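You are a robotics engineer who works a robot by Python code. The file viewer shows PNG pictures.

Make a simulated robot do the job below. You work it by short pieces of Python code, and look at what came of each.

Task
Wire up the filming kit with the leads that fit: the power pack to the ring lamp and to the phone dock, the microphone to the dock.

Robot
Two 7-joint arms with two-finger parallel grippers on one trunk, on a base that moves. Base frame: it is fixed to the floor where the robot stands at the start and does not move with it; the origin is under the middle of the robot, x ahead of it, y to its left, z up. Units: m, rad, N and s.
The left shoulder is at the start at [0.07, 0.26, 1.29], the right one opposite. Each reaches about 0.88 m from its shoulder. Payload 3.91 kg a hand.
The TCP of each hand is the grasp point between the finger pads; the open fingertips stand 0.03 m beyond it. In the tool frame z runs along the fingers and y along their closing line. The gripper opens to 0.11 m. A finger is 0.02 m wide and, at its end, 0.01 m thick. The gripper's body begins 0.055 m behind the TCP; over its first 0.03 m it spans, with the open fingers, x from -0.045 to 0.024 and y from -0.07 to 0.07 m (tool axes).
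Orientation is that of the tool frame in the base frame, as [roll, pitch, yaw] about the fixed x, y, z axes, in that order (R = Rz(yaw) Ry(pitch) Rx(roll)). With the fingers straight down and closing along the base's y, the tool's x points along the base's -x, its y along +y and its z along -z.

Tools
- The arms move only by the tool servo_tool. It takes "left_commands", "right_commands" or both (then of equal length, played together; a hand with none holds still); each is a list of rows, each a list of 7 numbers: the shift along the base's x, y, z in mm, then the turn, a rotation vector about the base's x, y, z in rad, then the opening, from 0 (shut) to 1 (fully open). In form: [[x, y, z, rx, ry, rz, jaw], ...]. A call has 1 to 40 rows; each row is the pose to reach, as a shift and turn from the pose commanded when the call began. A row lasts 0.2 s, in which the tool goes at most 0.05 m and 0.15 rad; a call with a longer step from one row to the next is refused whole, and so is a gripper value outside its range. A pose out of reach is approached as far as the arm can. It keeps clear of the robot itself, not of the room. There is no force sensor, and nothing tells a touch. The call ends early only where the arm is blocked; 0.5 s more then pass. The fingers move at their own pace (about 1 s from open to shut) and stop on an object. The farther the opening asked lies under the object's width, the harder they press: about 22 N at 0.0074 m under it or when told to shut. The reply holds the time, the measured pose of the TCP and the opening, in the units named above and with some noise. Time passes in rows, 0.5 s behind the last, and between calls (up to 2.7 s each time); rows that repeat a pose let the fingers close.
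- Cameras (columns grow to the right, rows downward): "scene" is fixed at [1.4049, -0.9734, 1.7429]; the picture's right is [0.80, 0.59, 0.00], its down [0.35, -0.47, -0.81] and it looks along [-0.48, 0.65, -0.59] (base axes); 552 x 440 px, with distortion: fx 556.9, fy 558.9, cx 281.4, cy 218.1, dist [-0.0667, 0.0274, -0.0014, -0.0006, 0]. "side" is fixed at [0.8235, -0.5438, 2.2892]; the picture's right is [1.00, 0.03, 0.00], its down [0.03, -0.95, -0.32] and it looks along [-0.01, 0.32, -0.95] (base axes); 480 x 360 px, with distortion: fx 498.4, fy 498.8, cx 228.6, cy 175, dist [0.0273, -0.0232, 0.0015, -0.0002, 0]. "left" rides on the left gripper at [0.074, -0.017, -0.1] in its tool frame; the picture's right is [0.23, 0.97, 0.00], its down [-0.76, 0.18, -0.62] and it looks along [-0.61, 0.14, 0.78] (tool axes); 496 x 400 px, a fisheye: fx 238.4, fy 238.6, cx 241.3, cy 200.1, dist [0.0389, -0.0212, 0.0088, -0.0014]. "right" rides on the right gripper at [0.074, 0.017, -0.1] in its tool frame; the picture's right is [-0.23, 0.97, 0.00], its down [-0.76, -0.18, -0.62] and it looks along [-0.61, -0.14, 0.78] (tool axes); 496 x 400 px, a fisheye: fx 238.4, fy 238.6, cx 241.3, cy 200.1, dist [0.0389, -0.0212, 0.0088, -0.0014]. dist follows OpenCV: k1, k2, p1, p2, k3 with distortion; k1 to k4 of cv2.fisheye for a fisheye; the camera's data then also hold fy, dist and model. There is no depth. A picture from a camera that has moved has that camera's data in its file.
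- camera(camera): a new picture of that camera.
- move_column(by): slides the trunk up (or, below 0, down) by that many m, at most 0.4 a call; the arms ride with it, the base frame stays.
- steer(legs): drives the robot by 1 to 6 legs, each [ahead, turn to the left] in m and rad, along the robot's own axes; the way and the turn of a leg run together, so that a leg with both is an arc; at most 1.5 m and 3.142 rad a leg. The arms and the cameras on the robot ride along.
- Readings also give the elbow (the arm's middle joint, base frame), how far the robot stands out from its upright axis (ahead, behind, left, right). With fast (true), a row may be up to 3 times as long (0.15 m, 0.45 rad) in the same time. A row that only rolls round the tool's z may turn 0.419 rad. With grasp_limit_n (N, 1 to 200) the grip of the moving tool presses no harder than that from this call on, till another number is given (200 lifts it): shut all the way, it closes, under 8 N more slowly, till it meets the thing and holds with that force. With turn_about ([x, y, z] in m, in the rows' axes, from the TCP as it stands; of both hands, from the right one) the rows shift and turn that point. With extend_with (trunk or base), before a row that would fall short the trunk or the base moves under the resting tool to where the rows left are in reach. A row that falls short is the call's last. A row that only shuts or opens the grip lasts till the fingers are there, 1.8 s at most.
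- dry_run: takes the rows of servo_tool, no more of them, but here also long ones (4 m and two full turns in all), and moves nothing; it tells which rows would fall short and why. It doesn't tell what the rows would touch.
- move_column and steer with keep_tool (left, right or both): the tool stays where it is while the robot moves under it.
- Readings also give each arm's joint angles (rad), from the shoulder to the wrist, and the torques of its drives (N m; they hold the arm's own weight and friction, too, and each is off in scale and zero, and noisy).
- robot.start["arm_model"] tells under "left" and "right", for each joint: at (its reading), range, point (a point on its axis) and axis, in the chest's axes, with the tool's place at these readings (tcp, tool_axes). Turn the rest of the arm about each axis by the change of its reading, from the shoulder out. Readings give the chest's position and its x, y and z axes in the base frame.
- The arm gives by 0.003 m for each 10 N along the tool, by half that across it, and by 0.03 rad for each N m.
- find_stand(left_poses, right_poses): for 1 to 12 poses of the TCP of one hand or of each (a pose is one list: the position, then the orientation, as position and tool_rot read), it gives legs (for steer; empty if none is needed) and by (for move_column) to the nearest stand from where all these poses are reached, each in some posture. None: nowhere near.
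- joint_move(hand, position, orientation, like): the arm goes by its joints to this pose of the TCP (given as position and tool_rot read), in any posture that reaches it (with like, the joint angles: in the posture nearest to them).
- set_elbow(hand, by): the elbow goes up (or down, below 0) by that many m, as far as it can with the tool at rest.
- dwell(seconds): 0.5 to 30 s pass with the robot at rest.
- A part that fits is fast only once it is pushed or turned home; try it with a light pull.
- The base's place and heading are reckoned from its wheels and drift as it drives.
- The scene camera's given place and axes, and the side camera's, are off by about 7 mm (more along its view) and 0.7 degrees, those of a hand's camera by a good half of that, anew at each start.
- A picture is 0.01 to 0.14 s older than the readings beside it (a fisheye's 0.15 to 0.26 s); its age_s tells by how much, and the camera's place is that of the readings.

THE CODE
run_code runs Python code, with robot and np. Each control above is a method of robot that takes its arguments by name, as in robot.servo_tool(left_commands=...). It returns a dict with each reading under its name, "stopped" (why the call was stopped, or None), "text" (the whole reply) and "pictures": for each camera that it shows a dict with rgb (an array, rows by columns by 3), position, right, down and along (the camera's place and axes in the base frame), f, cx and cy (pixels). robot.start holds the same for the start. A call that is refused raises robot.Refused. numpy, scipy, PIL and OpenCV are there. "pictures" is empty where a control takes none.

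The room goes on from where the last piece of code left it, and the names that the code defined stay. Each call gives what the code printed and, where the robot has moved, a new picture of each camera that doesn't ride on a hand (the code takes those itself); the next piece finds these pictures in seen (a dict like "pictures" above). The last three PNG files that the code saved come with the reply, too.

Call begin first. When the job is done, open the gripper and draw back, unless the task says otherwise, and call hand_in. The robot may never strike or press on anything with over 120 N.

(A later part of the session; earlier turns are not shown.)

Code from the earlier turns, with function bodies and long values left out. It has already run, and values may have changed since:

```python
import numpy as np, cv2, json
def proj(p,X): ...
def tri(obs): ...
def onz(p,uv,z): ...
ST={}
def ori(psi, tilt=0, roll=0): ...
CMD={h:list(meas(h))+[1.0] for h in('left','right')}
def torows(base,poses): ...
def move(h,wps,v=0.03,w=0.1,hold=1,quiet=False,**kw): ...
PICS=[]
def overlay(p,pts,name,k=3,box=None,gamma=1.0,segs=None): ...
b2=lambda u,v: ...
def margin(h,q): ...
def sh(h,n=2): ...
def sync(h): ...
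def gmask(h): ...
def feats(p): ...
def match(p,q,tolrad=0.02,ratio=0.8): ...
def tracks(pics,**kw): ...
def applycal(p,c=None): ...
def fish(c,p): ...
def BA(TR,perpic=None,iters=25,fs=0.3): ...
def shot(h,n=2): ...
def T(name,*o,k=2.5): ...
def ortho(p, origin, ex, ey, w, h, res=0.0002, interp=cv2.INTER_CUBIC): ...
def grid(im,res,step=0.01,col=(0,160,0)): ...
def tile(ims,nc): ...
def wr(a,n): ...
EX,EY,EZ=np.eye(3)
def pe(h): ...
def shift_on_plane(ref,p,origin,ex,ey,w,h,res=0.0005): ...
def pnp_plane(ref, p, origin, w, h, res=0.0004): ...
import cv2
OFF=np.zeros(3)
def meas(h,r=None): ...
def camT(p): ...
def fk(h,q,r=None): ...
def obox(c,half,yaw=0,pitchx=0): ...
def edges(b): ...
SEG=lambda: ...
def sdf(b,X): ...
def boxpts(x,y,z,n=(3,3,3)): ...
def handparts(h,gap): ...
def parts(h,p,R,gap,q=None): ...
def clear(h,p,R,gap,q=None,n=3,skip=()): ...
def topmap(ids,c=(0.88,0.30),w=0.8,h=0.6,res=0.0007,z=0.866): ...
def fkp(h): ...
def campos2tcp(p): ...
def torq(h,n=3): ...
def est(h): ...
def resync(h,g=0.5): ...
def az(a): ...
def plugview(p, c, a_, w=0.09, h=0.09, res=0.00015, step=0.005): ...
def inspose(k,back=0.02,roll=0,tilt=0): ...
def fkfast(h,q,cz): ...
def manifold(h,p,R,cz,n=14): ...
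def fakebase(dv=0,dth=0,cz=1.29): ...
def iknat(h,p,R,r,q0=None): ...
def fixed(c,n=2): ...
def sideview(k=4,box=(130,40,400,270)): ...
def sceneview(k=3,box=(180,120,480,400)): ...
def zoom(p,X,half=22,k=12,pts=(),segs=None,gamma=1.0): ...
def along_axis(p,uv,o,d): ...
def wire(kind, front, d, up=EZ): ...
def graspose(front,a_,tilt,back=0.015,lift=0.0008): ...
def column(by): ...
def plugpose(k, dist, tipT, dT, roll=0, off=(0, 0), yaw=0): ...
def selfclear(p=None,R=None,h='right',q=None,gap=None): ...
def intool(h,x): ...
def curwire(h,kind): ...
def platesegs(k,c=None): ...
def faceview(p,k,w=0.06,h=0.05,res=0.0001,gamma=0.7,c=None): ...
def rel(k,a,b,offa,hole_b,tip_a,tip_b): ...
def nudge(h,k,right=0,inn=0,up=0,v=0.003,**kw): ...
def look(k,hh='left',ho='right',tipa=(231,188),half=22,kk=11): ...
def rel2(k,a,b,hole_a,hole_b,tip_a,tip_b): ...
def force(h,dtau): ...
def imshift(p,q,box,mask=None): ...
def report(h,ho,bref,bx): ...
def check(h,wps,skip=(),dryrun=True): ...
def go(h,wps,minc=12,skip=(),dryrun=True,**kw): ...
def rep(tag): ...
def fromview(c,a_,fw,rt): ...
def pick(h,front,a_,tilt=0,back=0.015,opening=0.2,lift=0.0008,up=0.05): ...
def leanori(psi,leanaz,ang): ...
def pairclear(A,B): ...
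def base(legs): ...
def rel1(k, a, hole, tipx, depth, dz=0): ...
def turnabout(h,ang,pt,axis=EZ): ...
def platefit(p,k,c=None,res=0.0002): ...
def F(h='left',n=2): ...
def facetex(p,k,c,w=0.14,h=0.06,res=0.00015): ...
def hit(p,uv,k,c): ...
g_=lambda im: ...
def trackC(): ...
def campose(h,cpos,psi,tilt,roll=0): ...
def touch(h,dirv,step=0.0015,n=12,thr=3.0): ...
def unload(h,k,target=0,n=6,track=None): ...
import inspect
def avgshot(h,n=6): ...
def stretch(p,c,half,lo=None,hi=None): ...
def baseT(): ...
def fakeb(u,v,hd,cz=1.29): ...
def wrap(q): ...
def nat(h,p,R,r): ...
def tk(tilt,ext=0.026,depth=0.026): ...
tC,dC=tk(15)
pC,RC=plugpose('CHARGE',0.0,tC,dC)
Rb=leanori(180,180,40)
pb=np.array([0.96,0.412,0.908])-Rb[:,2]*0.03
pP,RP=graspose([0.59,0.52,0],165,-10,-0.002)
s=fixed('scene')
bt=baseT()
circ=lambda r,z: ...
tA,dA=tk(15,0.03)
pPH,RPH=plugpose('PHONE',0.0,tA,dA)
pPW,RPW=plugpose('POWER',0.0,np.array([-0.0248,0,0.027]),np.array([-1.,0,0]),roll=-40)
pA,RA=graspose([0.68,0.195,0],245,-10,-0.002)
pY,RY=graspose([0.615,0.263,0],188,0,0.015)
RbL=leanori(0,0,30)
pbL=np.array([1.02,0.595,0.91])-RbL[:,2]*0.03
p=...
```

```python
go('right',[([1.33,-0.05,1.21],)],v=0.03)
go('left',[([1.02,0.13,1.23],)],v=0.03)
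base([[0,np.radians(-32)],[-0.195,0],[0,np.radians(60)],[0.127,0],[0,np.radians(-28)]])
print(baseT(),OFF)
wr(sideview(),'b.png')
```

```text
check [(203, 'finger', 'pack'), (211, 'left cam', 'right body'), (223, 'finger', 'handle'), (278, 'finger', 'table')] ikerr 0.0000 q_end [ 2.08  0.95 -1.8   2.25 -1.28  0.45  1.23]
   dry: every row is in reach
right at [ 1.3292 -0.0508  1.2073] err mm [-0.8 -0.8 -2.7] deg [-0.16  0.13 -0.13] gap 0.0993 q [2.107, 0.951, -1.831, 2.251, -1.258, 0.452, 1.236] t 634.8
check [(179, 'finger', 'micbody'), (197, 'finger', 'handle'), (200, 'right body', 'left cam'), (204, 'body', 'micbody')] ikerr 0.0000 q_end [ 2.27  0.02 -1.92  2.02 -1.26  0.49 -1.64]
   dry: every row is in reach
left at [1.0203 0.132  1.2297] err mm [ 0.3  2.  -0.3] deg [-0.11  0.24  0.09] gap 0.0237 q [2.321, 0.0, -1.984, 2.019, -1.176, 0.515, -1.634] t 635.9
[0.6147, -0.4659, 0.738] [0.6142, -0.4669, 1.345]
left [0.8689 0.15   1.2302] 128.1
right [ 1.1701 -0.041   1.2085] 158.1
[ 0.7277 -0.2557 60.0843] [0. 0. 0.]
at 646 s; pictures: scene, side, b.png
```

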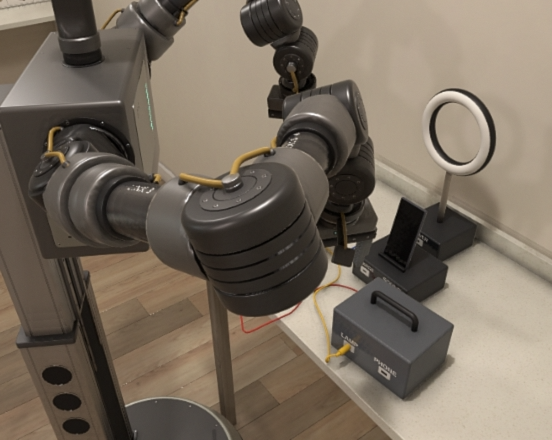

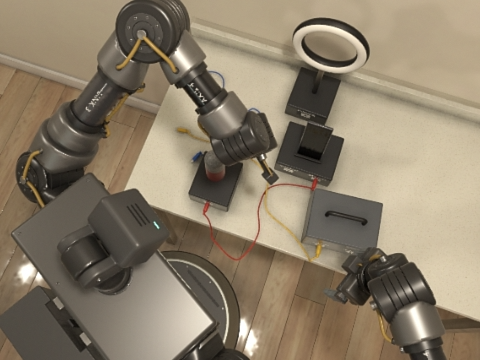

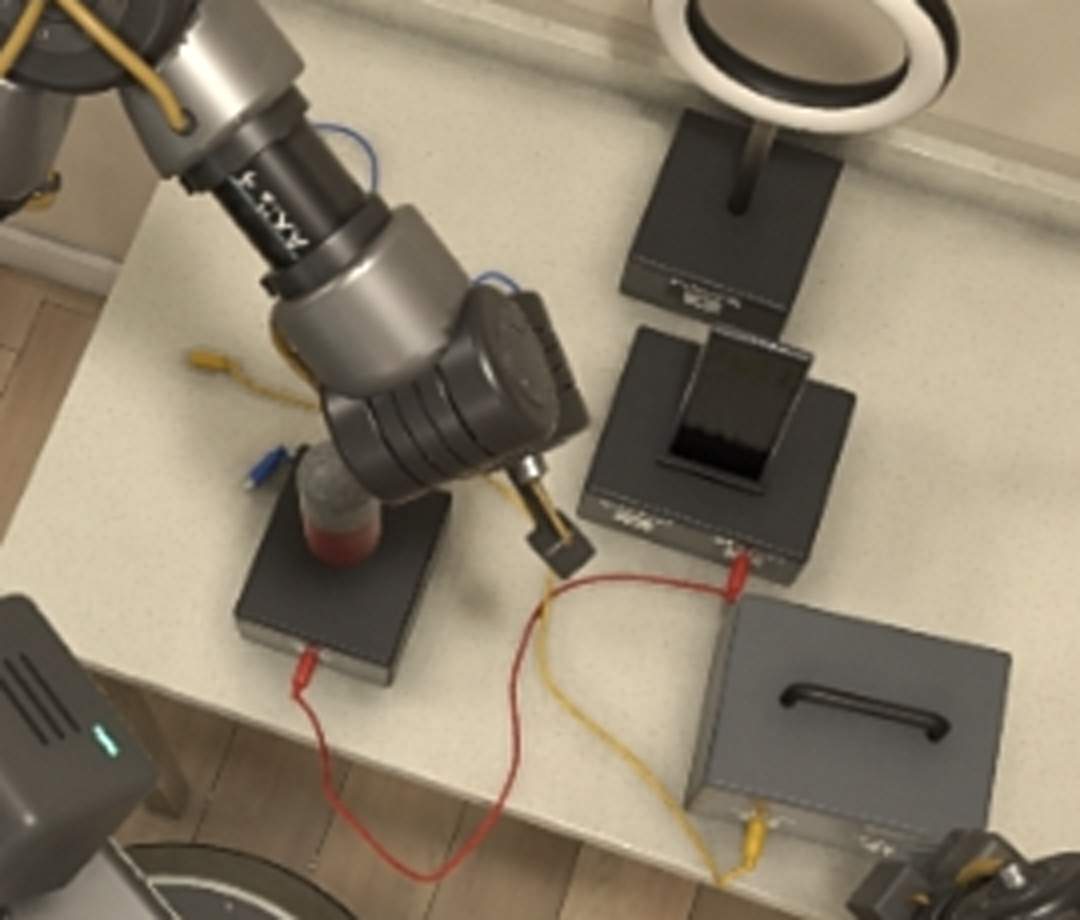

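```python
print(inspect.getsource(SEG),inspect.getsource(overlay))
p,R=campose('right',[1.12,-0.10,1.10],125,20)
print(p)
go('right',[(p,R,1.0)],v=0.03)
a=sh('left'); b=shot('right')
wr(overlay(a,[],None,3,(60,0,400,250),0.8,SEG()),'a.png'); wr(overlay(b,[],None,3,(80,0,420,250),0.8,SEG()),'b.png')
for k in ('LAMP','PHONE','CHARGE'): print(k,platefit(b,k))
```

```text
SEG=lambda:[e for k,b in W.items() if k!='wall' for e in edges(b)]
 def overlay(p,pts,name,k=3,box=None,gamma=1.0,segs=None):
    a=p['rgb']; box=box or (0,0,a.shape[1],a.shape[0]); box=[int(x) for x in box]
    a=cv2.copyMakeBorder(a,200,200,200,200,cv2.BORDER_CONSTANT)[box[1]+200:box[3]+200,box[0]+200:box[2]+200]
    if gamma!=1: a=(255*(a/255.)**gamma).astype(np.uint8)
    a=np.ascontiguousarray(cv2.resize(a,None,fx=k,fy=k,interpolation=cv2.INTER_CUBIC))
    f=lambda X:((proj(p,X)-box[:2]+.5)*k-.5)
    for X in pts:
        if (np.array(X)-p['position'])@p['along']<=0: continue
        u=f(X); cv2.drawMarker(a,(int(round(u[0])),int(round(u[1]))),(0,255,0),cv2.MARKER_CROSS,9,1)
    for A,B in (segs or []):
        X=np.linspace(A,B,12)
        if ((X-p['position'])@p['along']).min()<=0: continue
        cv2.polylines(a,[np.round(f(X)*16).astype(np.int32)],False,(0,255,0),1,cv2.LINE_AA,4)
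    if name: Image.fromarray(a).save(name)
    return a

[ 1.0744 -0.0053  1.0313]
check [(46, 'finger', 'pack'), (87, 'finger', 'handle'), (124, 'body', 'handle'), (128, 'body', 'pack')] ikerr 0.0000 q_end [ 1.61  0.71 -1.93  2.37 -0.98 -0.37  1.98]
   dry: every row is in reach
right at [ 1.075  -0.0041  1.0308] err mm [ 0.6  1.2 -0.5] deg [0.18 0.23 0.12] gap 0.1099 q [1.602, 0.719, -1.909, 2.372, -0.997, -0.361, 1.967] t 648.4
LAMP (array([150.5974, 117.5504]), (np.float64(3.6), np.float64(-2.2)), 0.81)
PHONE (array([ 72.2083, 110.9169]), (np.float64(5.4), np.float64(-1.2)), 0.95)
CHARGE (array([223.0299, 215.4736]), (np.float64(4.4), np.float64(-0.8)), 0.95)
at 649 s; pictures: scene, side, a.png, b.png
```

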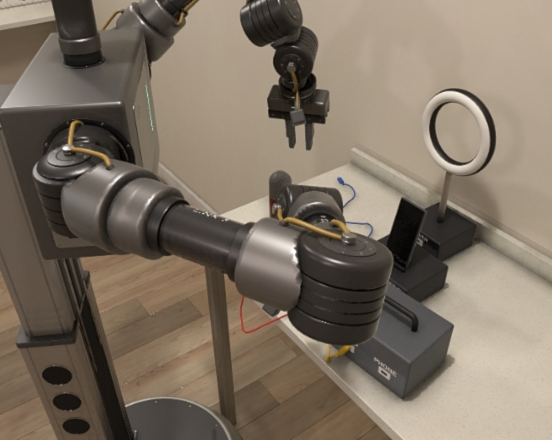

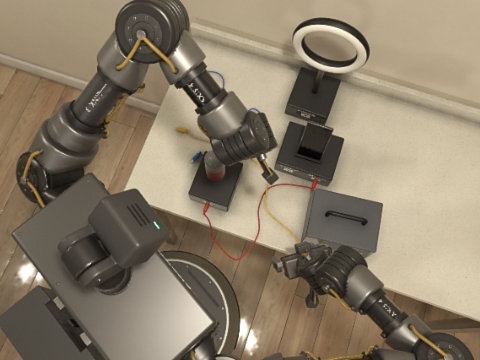

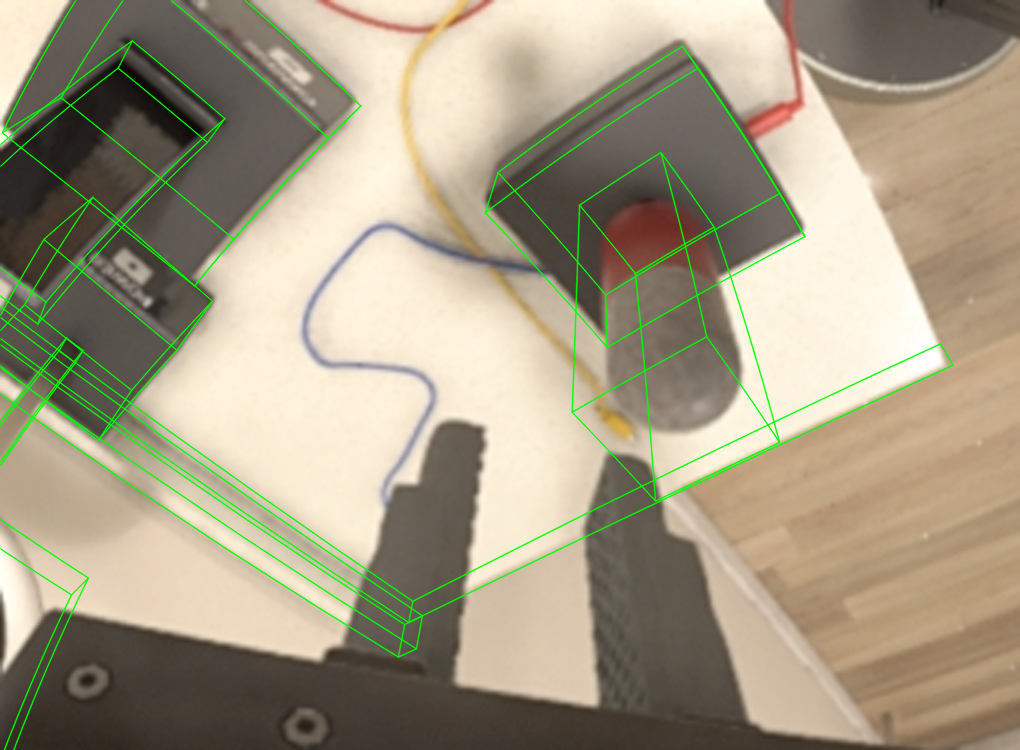

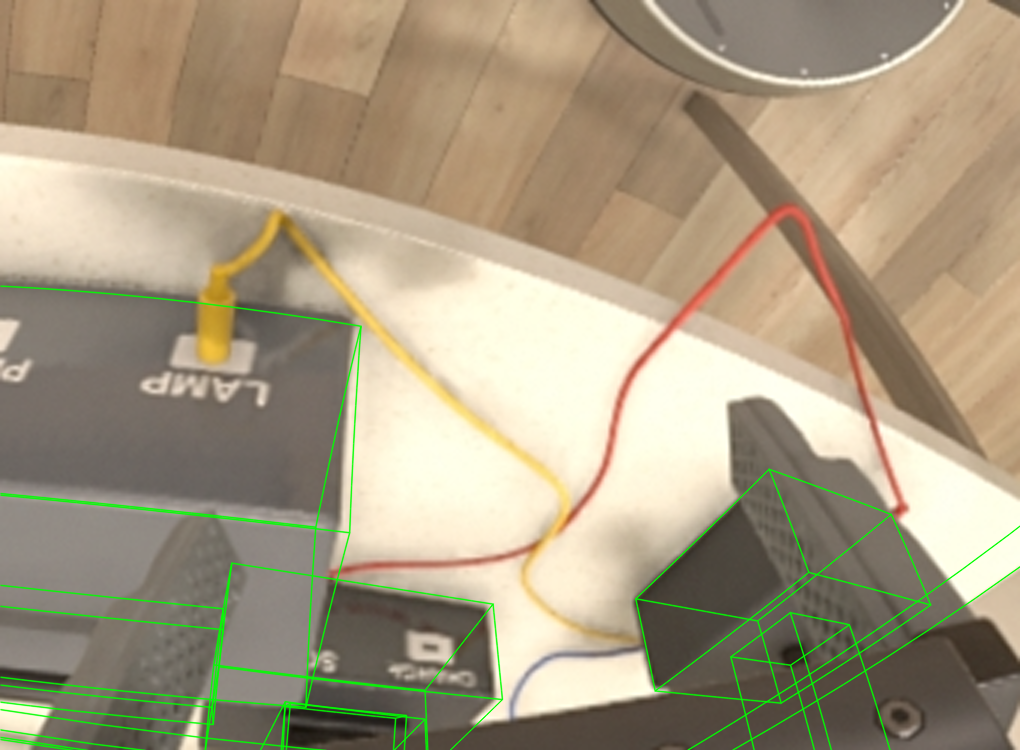

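```python
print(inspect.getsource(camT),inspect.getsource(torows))
def setoff(d):
    global OFF
    d=np.array(d,float); OFF=OFF+d
    for h in CMD: CMD[h][0]=CMD[h][0]+d
setoff([-0.0045,0.001,0])
b=shot('right')
for k in ('LAMP','PHONE','CHARGE'): print(k,platefit(b,k))
def hand_at(front,psi,tilt,roll,s,deep):
    # pad centre line crosses the plug's axis s behind the body's front; the finger end stands 'deep' beyond the axis
    R=ori(psi,tilt,roll); X=np.array(front)-az(psi)*s
    return X-R[:,2]*(0.03-deep),R
res=[]
r=fakeb(*baseT(),1.345)
for front in ([0.95,0.11,1.08],[0.93,0.18,1.12],[0.97,0.06,1.05]):
  for psi in (165,195,225,255):
    for rho in (0,20,45,60):
        pl,Rl=hand_at(front,psi,-10,rho,-0.002,0.005); pr,Rr=hand_at(front,psi,15,rho-90,0.021,0.006)
        ql,ml=nat('left',pl,Rl,r); qr,mr=nat('right',pr,Rr,r)
        if min(ml,mr)<0.05: continue
        A=parts('left',pl,Rl,0.007,ql); B=parts('right',pr,Rr,0.025,qr)
        A2={k:v for k,v in A.items() if k!='finger'}; 
        print(front,psi,rho,'m',ml,mr,'q7',ql[6].round(1),qr[6].round(1),clear('left',pl,Rl,0.007,ql,1),clear('right',pr,Rr,0.025,qr,1),pairclear(A2,B))
```

```text
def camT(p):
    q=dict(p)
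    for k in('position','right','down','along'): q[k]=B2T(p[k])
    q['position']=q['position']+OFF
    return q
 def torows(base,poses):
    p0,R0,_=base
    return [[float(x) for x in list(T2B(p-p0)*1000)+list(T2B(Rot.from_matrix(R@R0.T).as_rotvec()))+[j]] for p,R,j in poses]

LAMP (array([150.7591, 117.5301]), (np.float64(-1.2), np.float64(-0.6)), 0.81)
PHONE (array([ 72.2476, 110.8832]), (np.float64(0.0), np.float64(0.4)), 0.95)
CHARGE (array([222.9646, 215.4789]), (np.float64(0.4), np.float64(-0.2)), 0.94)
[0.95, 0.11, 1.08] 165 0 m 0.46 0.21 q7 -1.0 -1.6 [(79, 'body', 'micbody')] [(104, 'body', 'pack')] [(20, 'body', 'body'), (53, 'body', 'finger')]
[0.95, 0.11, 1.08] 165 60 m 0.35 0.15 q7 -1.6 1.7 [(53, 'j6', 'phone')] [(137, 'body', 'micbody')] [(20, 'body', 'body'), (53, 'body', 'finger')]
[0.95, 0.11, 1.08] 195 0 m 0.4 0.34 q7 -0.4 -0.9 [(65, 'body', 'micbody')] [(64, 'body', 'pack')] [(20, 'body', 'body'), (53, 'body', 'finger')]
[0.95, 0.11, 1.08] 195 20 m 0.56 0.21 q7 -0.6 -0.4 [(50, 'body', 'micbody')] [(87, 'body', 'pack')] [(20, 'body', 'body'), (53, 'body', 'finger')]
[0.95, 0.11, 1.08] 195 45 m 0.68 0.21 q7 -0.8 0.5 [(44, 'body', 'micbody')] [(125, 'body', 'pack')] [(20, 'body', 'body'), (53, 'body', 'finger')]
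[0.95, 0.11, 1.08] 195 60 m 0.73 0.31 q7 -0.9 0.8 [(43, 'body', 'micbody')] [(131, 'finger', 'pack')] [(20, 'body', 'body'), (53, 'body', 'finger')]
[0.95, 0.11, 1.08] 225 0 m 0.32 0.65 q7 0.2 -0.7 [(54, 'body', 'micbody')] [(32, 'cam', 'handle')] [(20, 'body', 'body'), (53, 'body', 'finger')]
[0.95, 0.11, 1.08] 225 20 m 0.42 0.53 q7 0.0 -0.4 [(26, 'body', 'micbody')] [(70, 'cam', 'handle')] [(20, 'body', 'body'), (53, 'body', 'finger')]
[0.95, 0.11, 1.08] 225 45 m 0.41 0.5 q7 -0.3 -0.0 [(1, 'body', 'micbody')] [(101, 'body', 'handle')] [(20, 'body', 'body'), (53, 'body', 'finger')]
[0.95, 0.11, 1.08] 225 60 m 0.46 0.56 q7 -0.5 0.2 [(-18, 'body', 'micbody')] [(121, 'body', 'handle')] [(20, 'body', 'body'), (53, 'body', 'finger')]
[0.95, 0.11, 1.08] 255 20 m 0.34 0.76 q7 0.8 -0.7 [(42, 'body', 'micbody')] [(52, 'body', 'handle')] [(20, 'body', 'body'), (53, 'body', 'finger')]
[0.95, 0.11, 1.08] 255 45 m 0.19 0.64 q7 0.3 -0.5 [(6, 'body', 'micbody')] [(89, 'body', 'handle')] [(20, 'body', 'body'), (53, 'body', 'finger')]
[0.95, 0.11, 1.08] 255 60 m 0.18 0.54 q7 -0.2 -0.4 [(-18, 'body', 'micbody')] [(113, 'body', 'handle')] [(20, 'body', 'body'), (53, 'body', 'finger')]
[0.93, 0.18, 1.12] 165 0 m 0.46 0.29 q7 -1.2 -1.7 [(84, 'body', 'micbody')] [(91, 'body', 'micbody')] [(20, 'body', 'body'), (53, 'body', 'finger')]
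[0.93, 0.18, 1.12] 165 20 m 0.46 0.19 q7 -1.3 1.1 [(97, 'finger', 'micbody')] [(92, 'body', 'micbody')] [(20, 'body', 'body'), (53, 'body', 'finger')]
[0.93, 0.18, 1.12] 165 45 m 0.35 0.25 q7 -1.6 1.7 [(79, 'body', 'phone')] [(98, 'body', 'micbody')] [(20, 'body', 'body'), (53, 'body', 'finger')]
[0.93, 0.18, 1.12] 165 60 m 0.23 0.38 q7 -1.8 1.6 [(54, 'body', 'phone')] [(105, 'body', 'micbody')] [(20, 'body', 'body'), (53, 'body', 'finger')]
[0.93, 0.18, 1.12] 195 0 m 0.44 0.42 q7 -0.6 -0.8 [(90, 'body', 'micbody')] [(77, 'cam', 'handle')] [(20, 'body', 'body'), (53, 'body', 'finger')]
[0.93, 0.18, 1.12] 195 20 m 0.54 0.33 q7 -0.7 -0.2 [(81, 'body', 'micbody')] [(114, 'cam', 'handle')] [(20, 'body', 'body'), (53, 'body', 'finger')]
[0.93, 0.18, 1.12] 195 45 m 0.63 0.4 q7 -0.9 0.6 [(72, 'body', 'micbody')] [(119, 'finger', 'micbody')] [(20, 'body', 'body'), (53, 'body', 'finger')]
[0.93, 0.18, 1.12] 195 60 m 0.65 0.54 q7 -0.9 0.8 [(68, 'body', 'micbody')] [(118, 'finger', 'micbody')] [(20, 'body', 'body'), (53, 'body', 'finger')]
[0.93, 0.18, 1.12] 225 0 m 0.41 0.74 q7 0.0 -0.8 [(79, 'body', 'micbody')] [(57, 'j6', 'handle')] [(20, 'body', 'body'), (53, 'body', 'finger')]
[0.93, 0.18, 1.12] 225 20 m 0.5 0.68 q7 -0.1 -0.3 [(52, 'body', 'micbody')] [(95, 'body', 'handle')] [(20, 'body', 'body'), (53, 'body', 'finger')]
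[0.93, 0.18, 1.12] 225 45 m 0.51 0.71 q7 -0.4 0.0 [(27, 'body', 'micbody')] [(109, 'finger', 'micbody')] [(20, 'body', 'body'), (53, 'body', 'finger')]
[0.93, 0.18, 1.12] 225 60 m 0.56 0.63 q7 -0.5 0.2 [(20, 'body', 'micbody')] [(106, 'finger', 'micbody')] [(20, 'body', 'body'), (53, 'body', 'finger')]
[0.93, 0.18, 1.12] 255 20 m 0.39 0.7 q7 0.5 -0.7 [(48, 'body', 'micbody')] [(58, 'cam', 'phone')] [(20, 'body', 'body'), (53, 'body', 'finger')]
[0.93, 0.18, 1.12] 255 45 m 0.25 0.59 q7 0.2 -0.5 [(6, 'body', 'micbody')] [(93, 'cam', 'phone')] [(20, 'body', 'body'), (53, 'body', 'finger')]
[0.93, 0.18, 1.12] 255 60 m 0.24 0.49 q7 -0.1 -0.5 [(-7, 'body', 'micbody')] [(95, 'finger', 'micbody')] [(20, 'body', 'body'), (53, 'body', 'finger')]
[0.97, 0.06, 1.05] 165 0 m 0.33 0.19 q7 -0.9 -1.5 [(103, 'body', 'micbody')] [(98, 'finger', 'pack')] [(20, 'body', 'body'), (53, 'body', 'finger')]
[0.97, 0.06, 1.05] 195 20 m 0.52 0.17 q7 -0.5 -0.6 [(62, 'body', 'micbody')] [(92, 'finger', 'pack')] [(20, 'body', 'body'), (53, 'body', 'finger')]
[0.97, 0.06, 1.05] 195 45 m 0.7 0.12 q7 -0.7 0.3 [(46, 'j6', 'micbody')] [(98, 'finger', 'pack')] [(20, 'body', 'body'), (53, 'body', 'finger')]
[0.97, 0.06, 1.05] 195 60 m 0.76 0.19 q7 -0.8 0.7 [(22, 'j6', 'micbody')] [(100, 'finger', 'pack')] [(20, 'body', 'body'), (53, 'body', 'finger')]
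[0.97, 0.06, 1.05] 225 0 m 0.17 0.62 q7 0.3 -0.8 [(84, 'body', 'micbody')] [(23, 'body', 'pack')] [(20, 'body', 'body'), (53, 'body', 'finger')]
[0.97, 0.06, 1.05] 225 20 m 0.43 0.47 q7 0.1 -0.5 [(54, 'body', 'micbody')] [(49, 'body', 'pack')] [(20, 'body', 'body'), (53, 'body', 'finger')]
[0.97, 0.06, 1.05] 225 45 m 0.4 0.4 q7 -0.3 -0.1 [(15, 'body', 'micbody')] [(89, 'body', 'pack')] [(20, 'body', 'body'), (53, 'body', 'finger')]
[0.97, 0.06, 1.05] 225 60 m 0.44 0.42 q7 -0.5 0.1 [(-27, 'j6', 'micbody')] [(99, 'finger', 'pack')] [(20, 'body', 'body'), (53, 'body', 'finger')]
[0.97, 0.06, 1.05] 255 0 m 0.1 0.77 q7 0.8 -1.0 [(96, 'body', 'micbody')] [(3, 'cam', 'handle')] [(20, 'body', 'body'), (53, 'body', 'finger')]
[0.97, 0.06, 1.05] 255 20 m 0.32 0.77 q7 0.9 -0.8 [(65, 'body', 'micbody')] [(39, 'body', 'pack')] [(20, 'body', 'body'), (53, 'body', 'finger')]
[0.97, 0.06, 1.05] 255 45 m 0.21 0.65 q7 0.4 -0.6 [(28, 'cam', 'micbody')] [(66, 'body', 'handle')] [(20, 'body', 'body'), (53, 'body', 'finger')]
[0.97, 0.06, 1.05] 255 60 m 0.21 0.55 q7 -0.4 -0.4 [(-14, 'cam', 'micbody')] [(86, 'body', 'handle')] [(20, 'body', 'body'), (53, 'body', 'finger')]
at 649 s; pictures: none, as the robot has not moved
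```

```python
HF=np.array([0.955,0.15,1.12]); HP=205; RHO=45
pl,Rl=hand_at(HF,HP,-10,RHO,-0.002,0.005); pr,Rr=hand_at(HF,HP,15,RHO-90,0.021,0.006)
go('right',[([1.10,-0.01,1.12],None,0.5),(pr-Rr[:,2]*0.10,Rr,0.25)],v=0.03)
go('left',[([0.92,0.17,1.22],ori(170,0,15)),(pl+[0,0,0.03],Rl,0.065),(pl,Rl)],v=0.03)
print(check('right',[(pr,Rr)]))
```

```text
check [(43, 'left cam', 'right body'), (69, 'finger', 'pack'), (106, 'finger', 'handle'), (135, 'left cam', 'right j6')] ikerr 0.0000 q_end [ 1.74  0.82 -1.63  2.24 -0.74  0.01  0.43]
   dry: every row is in reach
right at [1.0394 0.0969 1.2043] err mm [ 0.4  1.2 -0.4] deg [ 0.15  0.17 -0.15] gap 0.0275 q [1.744, 0.817, -1.642, 2.246, -0.724, 0.005, 0.421] t 653.6
check [(26, 'right body', 'left cam'), (53, 'body', 'micbody'), (62, 'right finger', 'left finger'), (69, 'right finger', 'left body')] ikerr 0.0000 q_end [ 1.6   0.48 -1.68  1.79 -0.78  0.44 -0.64]
   dry: every row is in reach
left at [0.9397 0.1646 1.1363] err mm [-2.2  1.5 -1.1] deg [-0.09  0.09  0.3 ] gap 0.0077 q [1.583, 0.482, -1.669, 1.791, -0.787, 0.431, -0.648] t 658.0
check [(7, 'left finger', 'right finger'), (137, 'body', 'handle'), (138, 'finger', 'micbody'), (150, 'finger', 'handle')] ikerr 0.0000 q_end [ 1.58  0.6  -1.7   2.1  -0.64 -0.17  0.33]
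   dry: every row is in reach
7
at 658 s; pictures: scene, side
```

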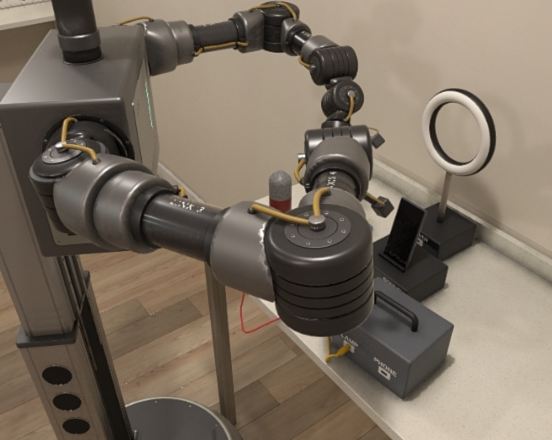

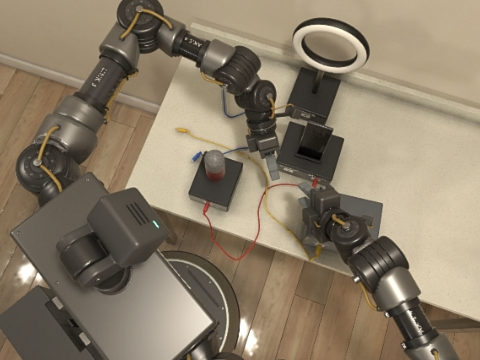

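```python
move('right',[(pr-Rr[:,2]*0.03-az(HP)*0.008,)],v=0.015)
move('right',[(pr-az(HP)*0.006,)],v=0.008)
a=sh('left'); b=shot('right')
def fingersegs(h,gap=None):
    p,R=meas(h); p=est(h); g=(ST[h+'_finger_gap'] if gap is None else gap)/2; S=[]
    for s in (1,-1):
        S+=edges((p+R@np.array([0,s*(g+0.005),0.018]),R,np.array([0.01,0.005,0.012])))
    return S
S=fingersegs('left')+fingersegs('right')
wr(tile([a['rgb'],b['rgb']],2),'b.png')
wr(tile([zoom(a,(245,165),50,7,segs=S,gamma=.7),zoom(b,(245,165),50,7,segs=S,gamma=.7)],2),'a.png')
```

```text
right at [1.0088 0.1352 1.1562] err mm [-0.7  0.4 -0.7] deg [ 0.08  0.26 -0.15] gap 0.0275 q [1.611, 0.674, -1.67, 2.136, -0.672, -0.113, 0.344] t 659.6
right at [0.9919 0.1493 1.1354] err mm [-0.2  0.1 -1. ] deg [ 0.02  0.15 -0.19] gap 0.0275 q [1.56, 0.613, -1.681, 2.093, -0.653, -0.162, 0.318] t 660.7
zoom pic 211 x0,y0,k 195 115 7
zoom pic 212 x0,y0,k 195 115 7
at 661 s; pictures: scene, side, b.png, a.png
```

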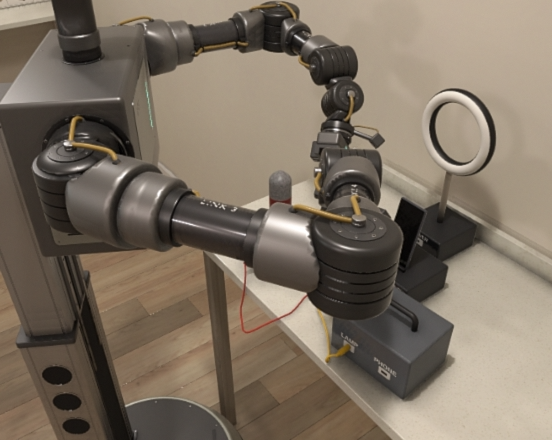

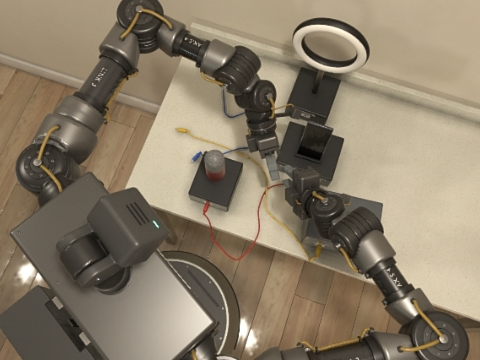

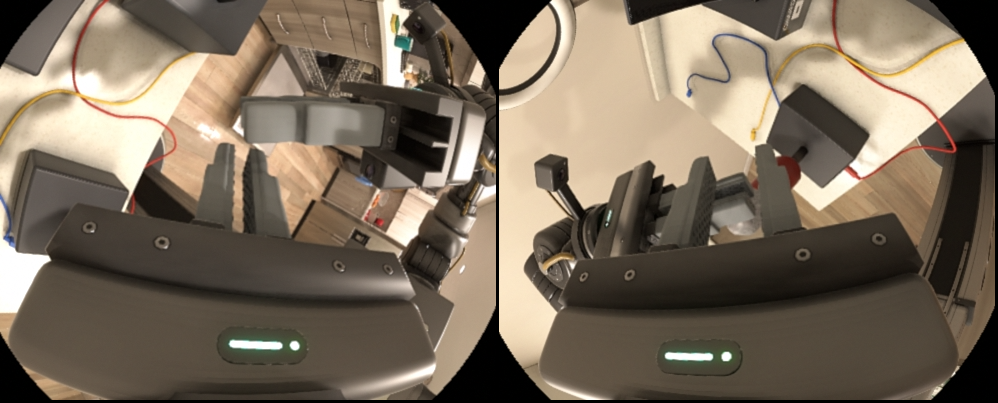

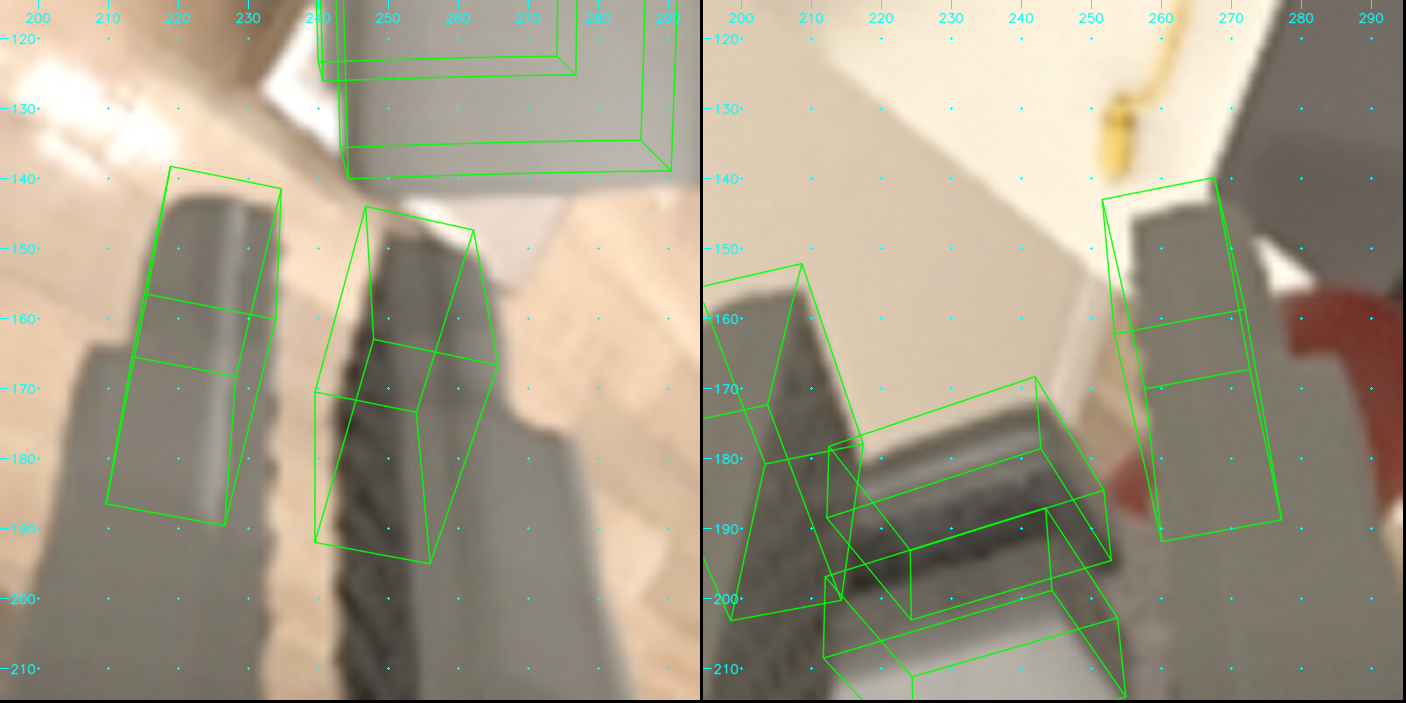

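```python
move('right',[(pr-Rr[:,2]*0.05-az(HP)*0.01,),(pr-Rr[:,2]*0.11-az(HP)*0.03+az(HP+90)*0.03,)],v=0.02)
pg,Rg=graspose([0.585,0.522,0],165,-10,-0.002)
go('left',[([0.91,0.22,1.20],ori(190,-10,20)),([0.76,0.40,1.12],ori(170,-10,0)),(pg+[0,0,0.12],Rg,0.3),(pg+[0,0,0.05],)],v=0.03)
a=sh('left')
wr(a['rgb'],'b.png'); wr(plugview(a,[0.59,0.52,0.868],165),'a.png'); print(ST['chest position'])
```

```text
right at [1.0843 0.0769 1.212 ] err mm [0.3 0.8 0.5] deg [ 0.15  0.17 -0.15] gap 0.0275 q [1.73, 0.949, -1.632, 2.225, -0.74, 0.11, 0.309] t 663.4
check [(32, 'body', 'wall'), (40, 'j6', 'wall'), (50, 'finger', 'table'), (60, 'finger', 'upstand')] ikerr 0.0000 q_end [ 1.54  0.68 -2.42  0.86 -0.7   0.64 -2.43]
   dry: every row is in reach
left at [0.5768 0.5218 0.9413] err mm [-1.8 -1.9 -1.3] deg [-0.24  0.1   0.1 ] gap 0.0327 q [1.497, 0.688, -2.293, 0.808, -0.819, 0.602, -2.532] t 669.3
[0.6132, -0.4669, 1.3529]
at 670 s; pictures: scene, side, b.png, a.png
```

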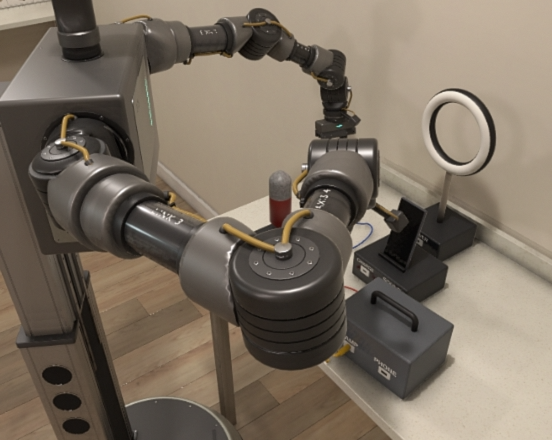

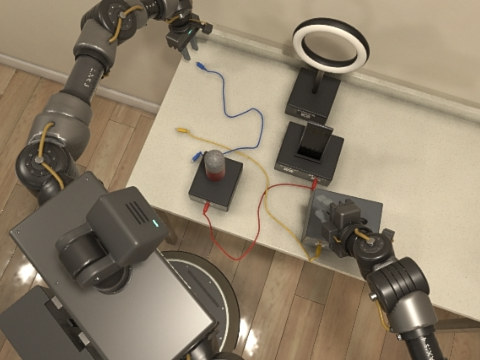

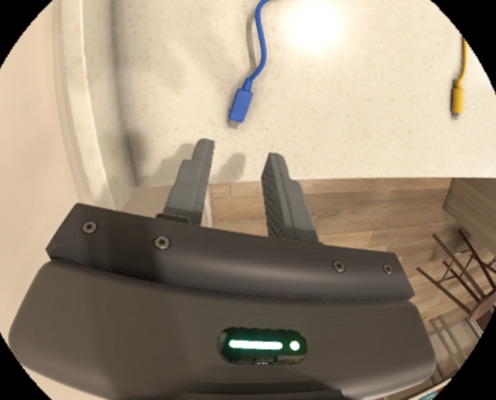

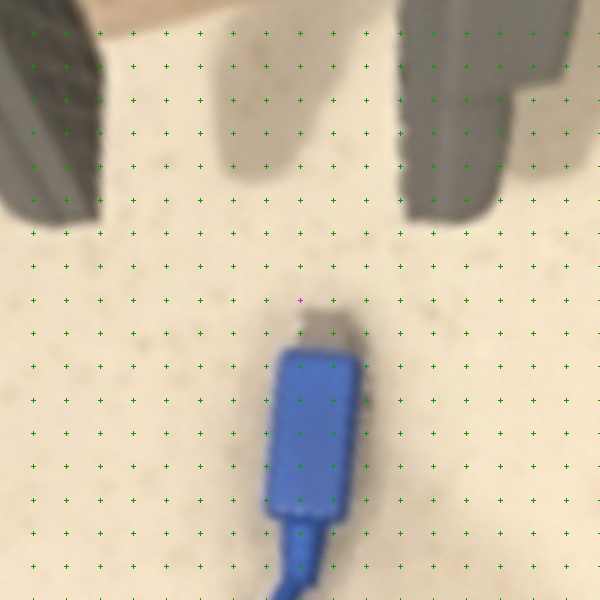

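```python
fc=fromview([0.59,0.52],165,-7.5,3.2); fc[2]=0.866; print(fc)
V=[a]
for wp in ([(pg+[0.02,-0.0,0.035],ori(161,5),0.6)],[(pg+[0.03,-0.045,0.04],ori(150,0,-10),0.9)],[(pg+[0.035,-0.02,0.045],ori(205,0),0.9)]):
    try:
        go('left',wp,v=0.015); V.append(sh('left'))
    except Exception as e: print(e)
wr(tile([zoom(p,fc-az(161)*0.012,32,7,gamma=1.0) for p in V],2),'a.png')
```

```text
[0.5981 0.5211 0.866 ]
check [(35, 'body', 'wall'), (36, 'finger', 'table'), (40, 'finger', 'upstand'), (46, 'j6', 'wall')] ikerr 0.0000 q_end [ 1.49  0.53 -2.39  0.79 -0.9   0.44 -2.5 ]
   dry: every row is in reach
left at [0.5978 0.5226 0.928 ] err mm [-0.8 -1.1  0.4] deg [0.1  0.19 0.01] gap 0.0653 q [1.485, 0.538, -2.337, 0.78, -0.946, 0.405, -2.532] t 671.0
check [(32, 'finger', 'table'), (40, 'finger', 'upstand'), (54, 'body', 'wall'), (65, 'finger', 'wall')] ikerr 0.0000 q_end [ 1.58  0.8  -2.26  1.32 -0.76  0.06 -2.55]
   dry: every row is in reach
left at [0.6086 0.4778 0.9314] err mm [-0.  -0.9 -1.2] deg [-0.05  0.49  0.25] gap 0.0985 q [1.567, 0.799, -2.243, 1.326, -0.771, 0.051, -2.548] t 672.9
check [(34, 'finger', 'table'), (48, 'finger', 'upstand'), (60, 'cam', 'wall'), (63, 'body', 'wall')] ikerr 0.0000 q_end [ 1.47  0.63 -2.08  0.89 -1.06  0.28 -1.84]
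   dry: every row is in reach
left at [0.6134 0.5043 0.9375] err mm [-0.2  0.6 -0.1] deg [ 0.02 -0.12  0.13] gap 0.0985 q [1.463, 0.635, -2.066, 0.88, -1.068, 0.274, -1.845] t 676.1
zoom pic 213 x0,y0,k 207 74 7
zoom pic 214 x0,y0,k 214 82 7
zoom pic 215 x0,y0,k 172 114 7
zoom pic 216 x0,y0,k 190 95 7
at 677 s; pictures: scene, side, a.png
```

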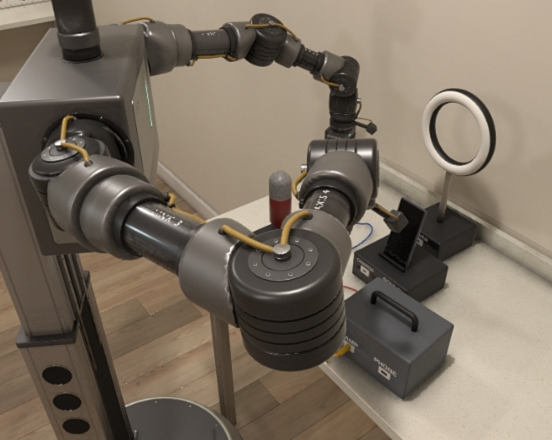

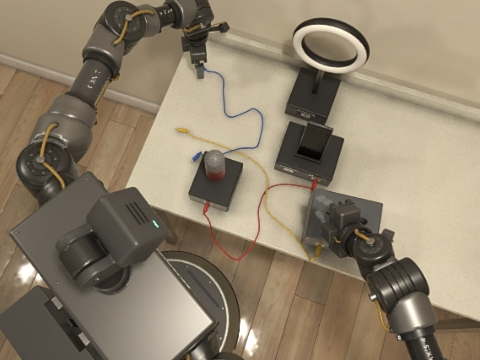

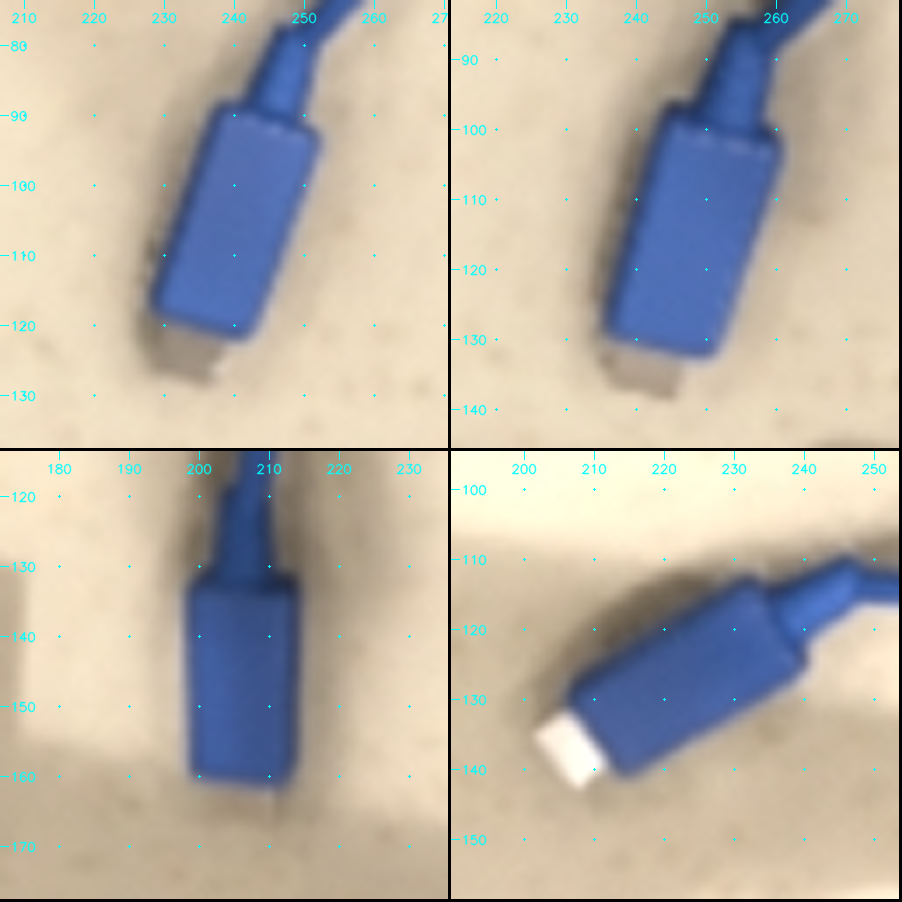

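```python
def bluemask(p):
    im=p['rgb'].astype(np.float32); s=(im[...,2]-im[...,0])/(im.sum(2)+30)*3
    return s
def widths(p,c,d):
    vdir=c-p['position']; e=np.cross(d,vdir); e/=np.linalg.norm(e); n=np.cross(e,d); right=np.cross(d,EZ)
    if e@right<0: e=-e
    tocam=-vdir-(-vdir@d)*d; al=np.degrees(np.arctan2(tocam@right,tocam@EZ))
    ss=np.linspace(-0.006,0.006,9); ts=np.linspace(-0.016,0.016,321); prof=[]
    for s_ in ss:
        uv=proj(p,c+d*s_+ts[:,None]*e).astype(np.float32)
        prof.append(cv2.remap(p['rgb'].astype(np.float32),uv[None,:,0],uv[None,:,1],cv2.INTER_LINEAR)[0])
    prof=np.mean(prof,0); return al,ts,prof
import matplotlib
matplotlib.use('Agg')
```

```text
Traceback (most recent call last):
  File "code133", line 14, in <module>
    import matplotlib
ModuleNotFoundError: No module named 'matplotlib'
at 677 s; pictures: none, as the robot has not moved
```

```python
def bluecent(p,X,half=24):
    uv=proj(p,X); m=bluemask(p)>0.35; x0,y0=int(uv[0])-half,int(uv[1])-half; sub=m[y0:y0+2*half,x0:x0+2*half].astype(np.uint8)
    sub=cv2.morphologyEx(sub,cv2.MORPH_OPEN,np.ones((9,9),np.uint8)); ys,xs=np.nonzero(sub); return np.array([xs.mean()+x0,ys.mean()+y0])
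c0=fc-az(161)*0.012
cs=[bluecent(p,c0) for p in V]; print(cs)
cC,e=tri(list(zip(V,cs))); print(cC,e)
for p in V:
    al,ts,pf=widths(p,cC,az(161)); lum=pf[:,0]; bg=(lum[:30].mean(),lum[-30:].mean()); s=(pf[:,2]-pf[:,0]); th=(s.max()+s.min())/2
    i=np.nonzero(s>th)[0]; print('alpha %.1f width %.1f from %.1f to %.1f'%(al,(ts[i[-1]]-ts[i[0]])*1000,ts[i[0]]*1000,ts[i[-1]]*1000), pf[70:251:10,2].round().astype(int).tolist())
```

```text
[array([240.2238, 104.159 ]), array([248.4274, 112.6346]), array([206.1063, 145.1765]), array([225.4812, 125.4226])]
[0.6105 0.5156 0.8647] [0.89, 0.81, 1.25, 1.55]
alpha 4.5 width 12.8 from -5.9 to 6.9 [169, 166, 171, 169, 166, 178, 181, 178, 177, 175, 175, 174, 174, 174, 163, 132, 116, 122, 123]
alpha 6.4 width 12.9 from -7.0 to 5.9 [155, 162, 158, 163, 173, 175, 175, 176, 177, 179, 180, 181, 180, 168, 134, 106, 101, 111, 137]
alpha -17.3 width 12.9 from -6.9 to 6.0 [129, 127, 108, 113, 131, 136, 135, 136, 139, 143, 149, 153, 156, 154, 143, 152, 176, 174, 173]
alpha 16.1 width 13.1 from -6.3 to 6.8 [150, 152, 158, 154, 155, 161, 161, 158, 155, 153, 152, 151, 149, 142, 126, 106, 94, 85, 82]
at 677 s; pictures: none, as the robot has not moved
```

```python
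cp=cC-az(161)*0.115+[0,0,0.085]
p,R=campose('left',cp,161,38); print(p)
go('left',[(p+[0,0,0.02],ori(175,20),0.9),(p,R)],v=0.015)
a=avgshot('left',4); V.append(a)
def rectsegs(c,d,w,t,roll):
    rt=np.cross(d,EZ); rt/=np.linalg.norm(rt); up=np.cross(rt,d); r=np.radians(roll); e1=rt*np.cos(r)-up*np.sin(r); e2=up*np.cos(r)+rt*np.sin(r)
    P=[c+e1*w/2*i+e2*t/2*j for i,j in ((1,1),(1,-1),(-1,-1),(-1,1))]; return [(P[i],P[(i+1)%4]) for i in range(4)]
rear=cC-az(161)*0.0125
wr(tile([zoom(a,cC,26,12,gamma=0.8),zoom(a,cC,26,12,segs=rectsegs(rear,az(161),0.013,0.007,0)+rectsegs(rear+az(161)*0.025,az(161),0.013,0.007,0),gamma=0.8)],2),'a.png')
```

```text
[0.6004 0.5011 0.9164]
check [(26, 'finger', 'table'), (44, 'finger', 'upstand'), (62, 'body', 'wall'), (66, 'cam', 'wall')] ikerr 0.0000 q_end [ 1.39  0.23 -2.57  0.69 -1.21  0.17 -2.32]
   dry: every row is in reach
left at [0.6005 0.5006 0.9153] err mm [ 0.2 -0.5 -1.1] deg [0.04 0.21 0.27] gap 0.0985 q [1.36, 0.239, -2.461, 0.614, -1.264, 0.096, -2.4] t 679.5
zoom pic 220 x0,y0,k 196 69 12
zoom pic 220 x0,y0,k 196 69 12
at 680 s; pictures: scene, side, a.png
```

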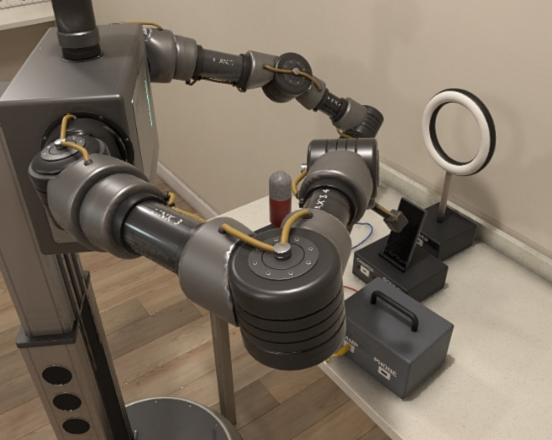

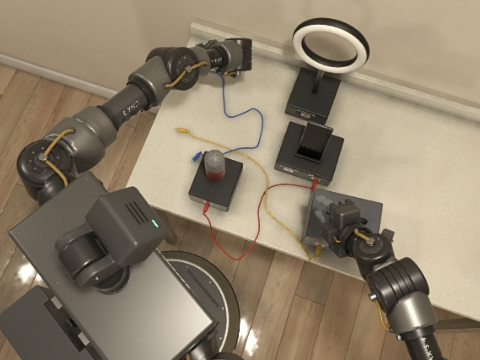

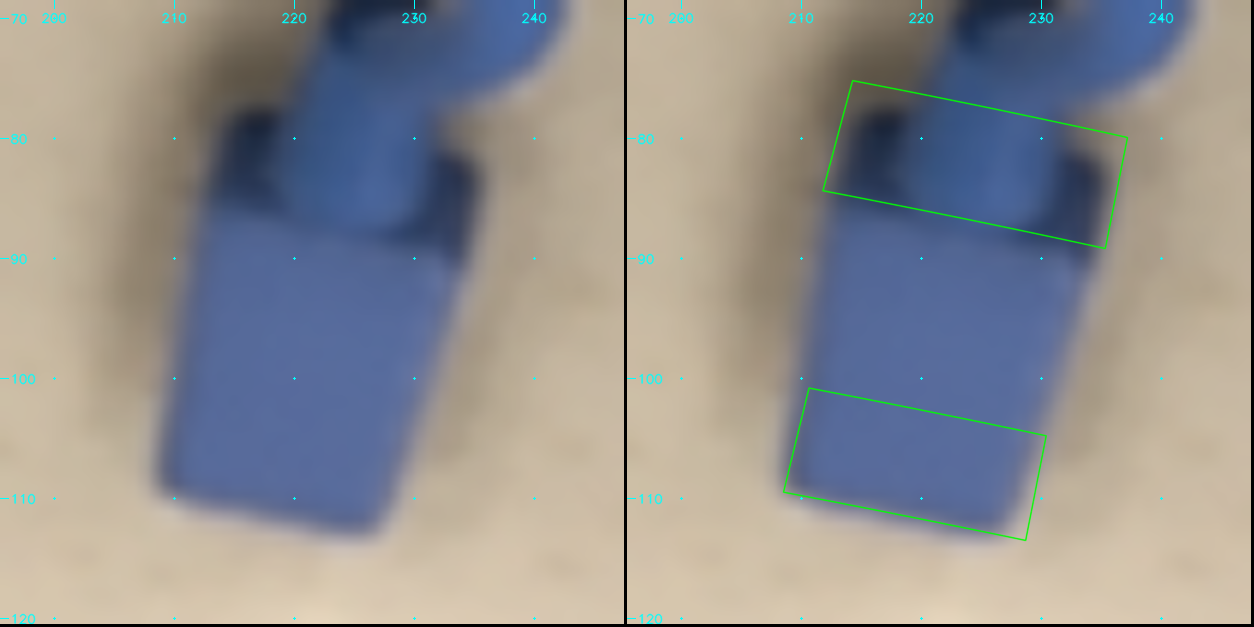

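```python
tC,dC=tk(12); pC,RC=plugpose('CHARGE',0.0,tC,dC)
RbD=leanori(-90,-18,40); pbD=np.array([1.085,0.405,0.91])-RbD[:,2]*0.03
RbD2=leanori(-90,-35,45); pbD2=np.array([1.095,0.405,0.912])-RbD2[:,2]*0.03
RbL=leanori(-90,-10,45); pbL=np.array([1.035,0.592,0.912])-RbL[:,2]*0.03
for (u,v,hd) in ((0.7232,-0.2547,60),(0.7232,-0.2547,48),(0.80,-0.2,60),(0.80,-0.2,52),(0.85,-0.2,62),(0.85,-0.18,70),(0.889,-0.2,62),(0.889,-0.2,75),(0.945,-0.173,62),(0.945,-0.173,75),(0.95,-0.12,80),(1.0,-0.15,85)):
    r=fakeb(u,v,hd,1.30); out=[]
    for nm,h,p,R in (('L@CH','left',pC,RC),('RbD','right',pbD,RbD),('RbD2','right',pbD2,RbD2),('R@PH','right',pPH,RPH),('L@PW','left',pPW,RPW),('LpA','left',pA,RA),('LpY','left',pY,RY),('RbrL','right',pbL,RbL)):
        q,m=nat(h,p,R,r); out.append('%s %.2f/%.1f'%(nm,m,q[6]))
    print(u,v,hd,'leg %.2f'%np.hypot(u-0.605,v-0.058),' '.join(out))
```

```text
0.7232 -0.2547 60 leg 0.33 L@CH 0.27/-2.7 RbD -9.00/-0.5 RbD2 -9.00/-0.7 R@PH 0.53/2.0 L@PW 0.28/2.7 LpA 0.21/0.1 LpY 0.37/-1.4 RbrL -9.00/-0.4
0.7232 -0.2547 48 leg 0.33 L@CH 0.30/-2.5 RbD -9.00/-0.5 RbD2 -9.00/-0.7 R@PH 0.53/1.9 L@PW 0.18/2.8 LpA 0.05/0.3 LpY 0.32/-1.3 RbrL -9.00/-0.4
0.8 -0.2 60 leg 0.32 L@CH 0.30/-2.4 RbD 0.16/-0.8 RbD2 0.47/-1.3 R@PH 0.30/2.3 L@PW 0.20/2.8 LpA -0.03/0.3 LpY 0.25/-1.4 RbrL -9.00/-0.4
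0.8 -0.2 52 leg 0.32 L@CH 0.28/-2.2 RbD -9.00/-0.5 RbD2 0.09/-1.0 R@PH 0.42/2.2 L@PW 0.16/2.8 LpA -0.11/0.5 LpY 0.17/-1.4 RbrL -9.00/-0.4
0.85 -0.2 62 leg 0.36 L@CH 0.29/-2.3 RbD 0.13/-1.2 RbD2 0.52/-1.2 R@PH 0.19/2.5 L@PW 0.24/2.8 LpA -0.03/-0.0 LpY 0.26/-1.6 RbrL -9.00/-0.3
0.85 -0.18 70 leg 0.34 L@CH 0.25/-2.4 RbD 0.67/-1.0 RbD2 0.83/-1.1 R@PH 0.02/2.6 L@PW 0.26/2.7 LpA -0.00/0.1 LpY 0.29/-1.5 RbrL -9.00/-0.3
0.889 -0.2 62 leg 0.38 L@CH 0.28/-2.3 RbD 0.03/-1.3 RbD2 0.49/-1.1 R@PH 0.14/2.7 L@PW 0.27/2.7 LpA -0.02/-0.3 LpY 0.28/-1.7 RbrL -9.00/-0.3
0.889 -0.2 75 leg 0.38 L@CH 0.29/-2.5 RbD 0.72/-1.0 RbD2 0.86/-1.0 R@PH -0.04/2.9 L@PW 0.36/2.6 LpA 0.10/-0.3 LpY 0.37/-1.7 RbrL -9.00/-0.3
0.945 -0.173 62 leg 0.41 L@CH 0.23/-2.1 RbD 0.32/-1.0 RbD2 0.49/-1.0 R@PH -0.11/-3.1 L@PW 0.30/2.7 LpA -0.02/-0.9 LpY 0.25/-1.9 RbrL -9.00/-0.2
0.945 -0.173 75 leg 0.41 L@CH 0.29/-2.4 RbD 0.71/-0.8 RbD2 0.83/-0.9 R@PH -0.16/-2.5 L@PW 0.36/2.6 LpA 0.04/-0.6 LpY 0.36/-1.8 RbrL -9.00/-0.3
0.95 -0.12 80 leg 0.39 L@CH 0.18/-2.2 RbD 0.82/-0.7 RbD2 0.70/-0.9 R@PH -0.57/-3.0 L@PW 0.32/2.7 LpA -0.04/-0.4 LpY 0.26/-1.7 RbrL -9.00/-0.3
1.0 -0.15 85 leg 0.45 L@CH 0.29/-2.4 RbD 0.84/-0.7 RbD2 0.73/-0.8 R@PH -0.84/-2.2 L@PW 0.44/2.6 LpA 0.12/-0.8 LpY 0.39/-2.0 RbrL -9.00/-0.2
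at 680 s; pictures: none, as the robot has not moved
```

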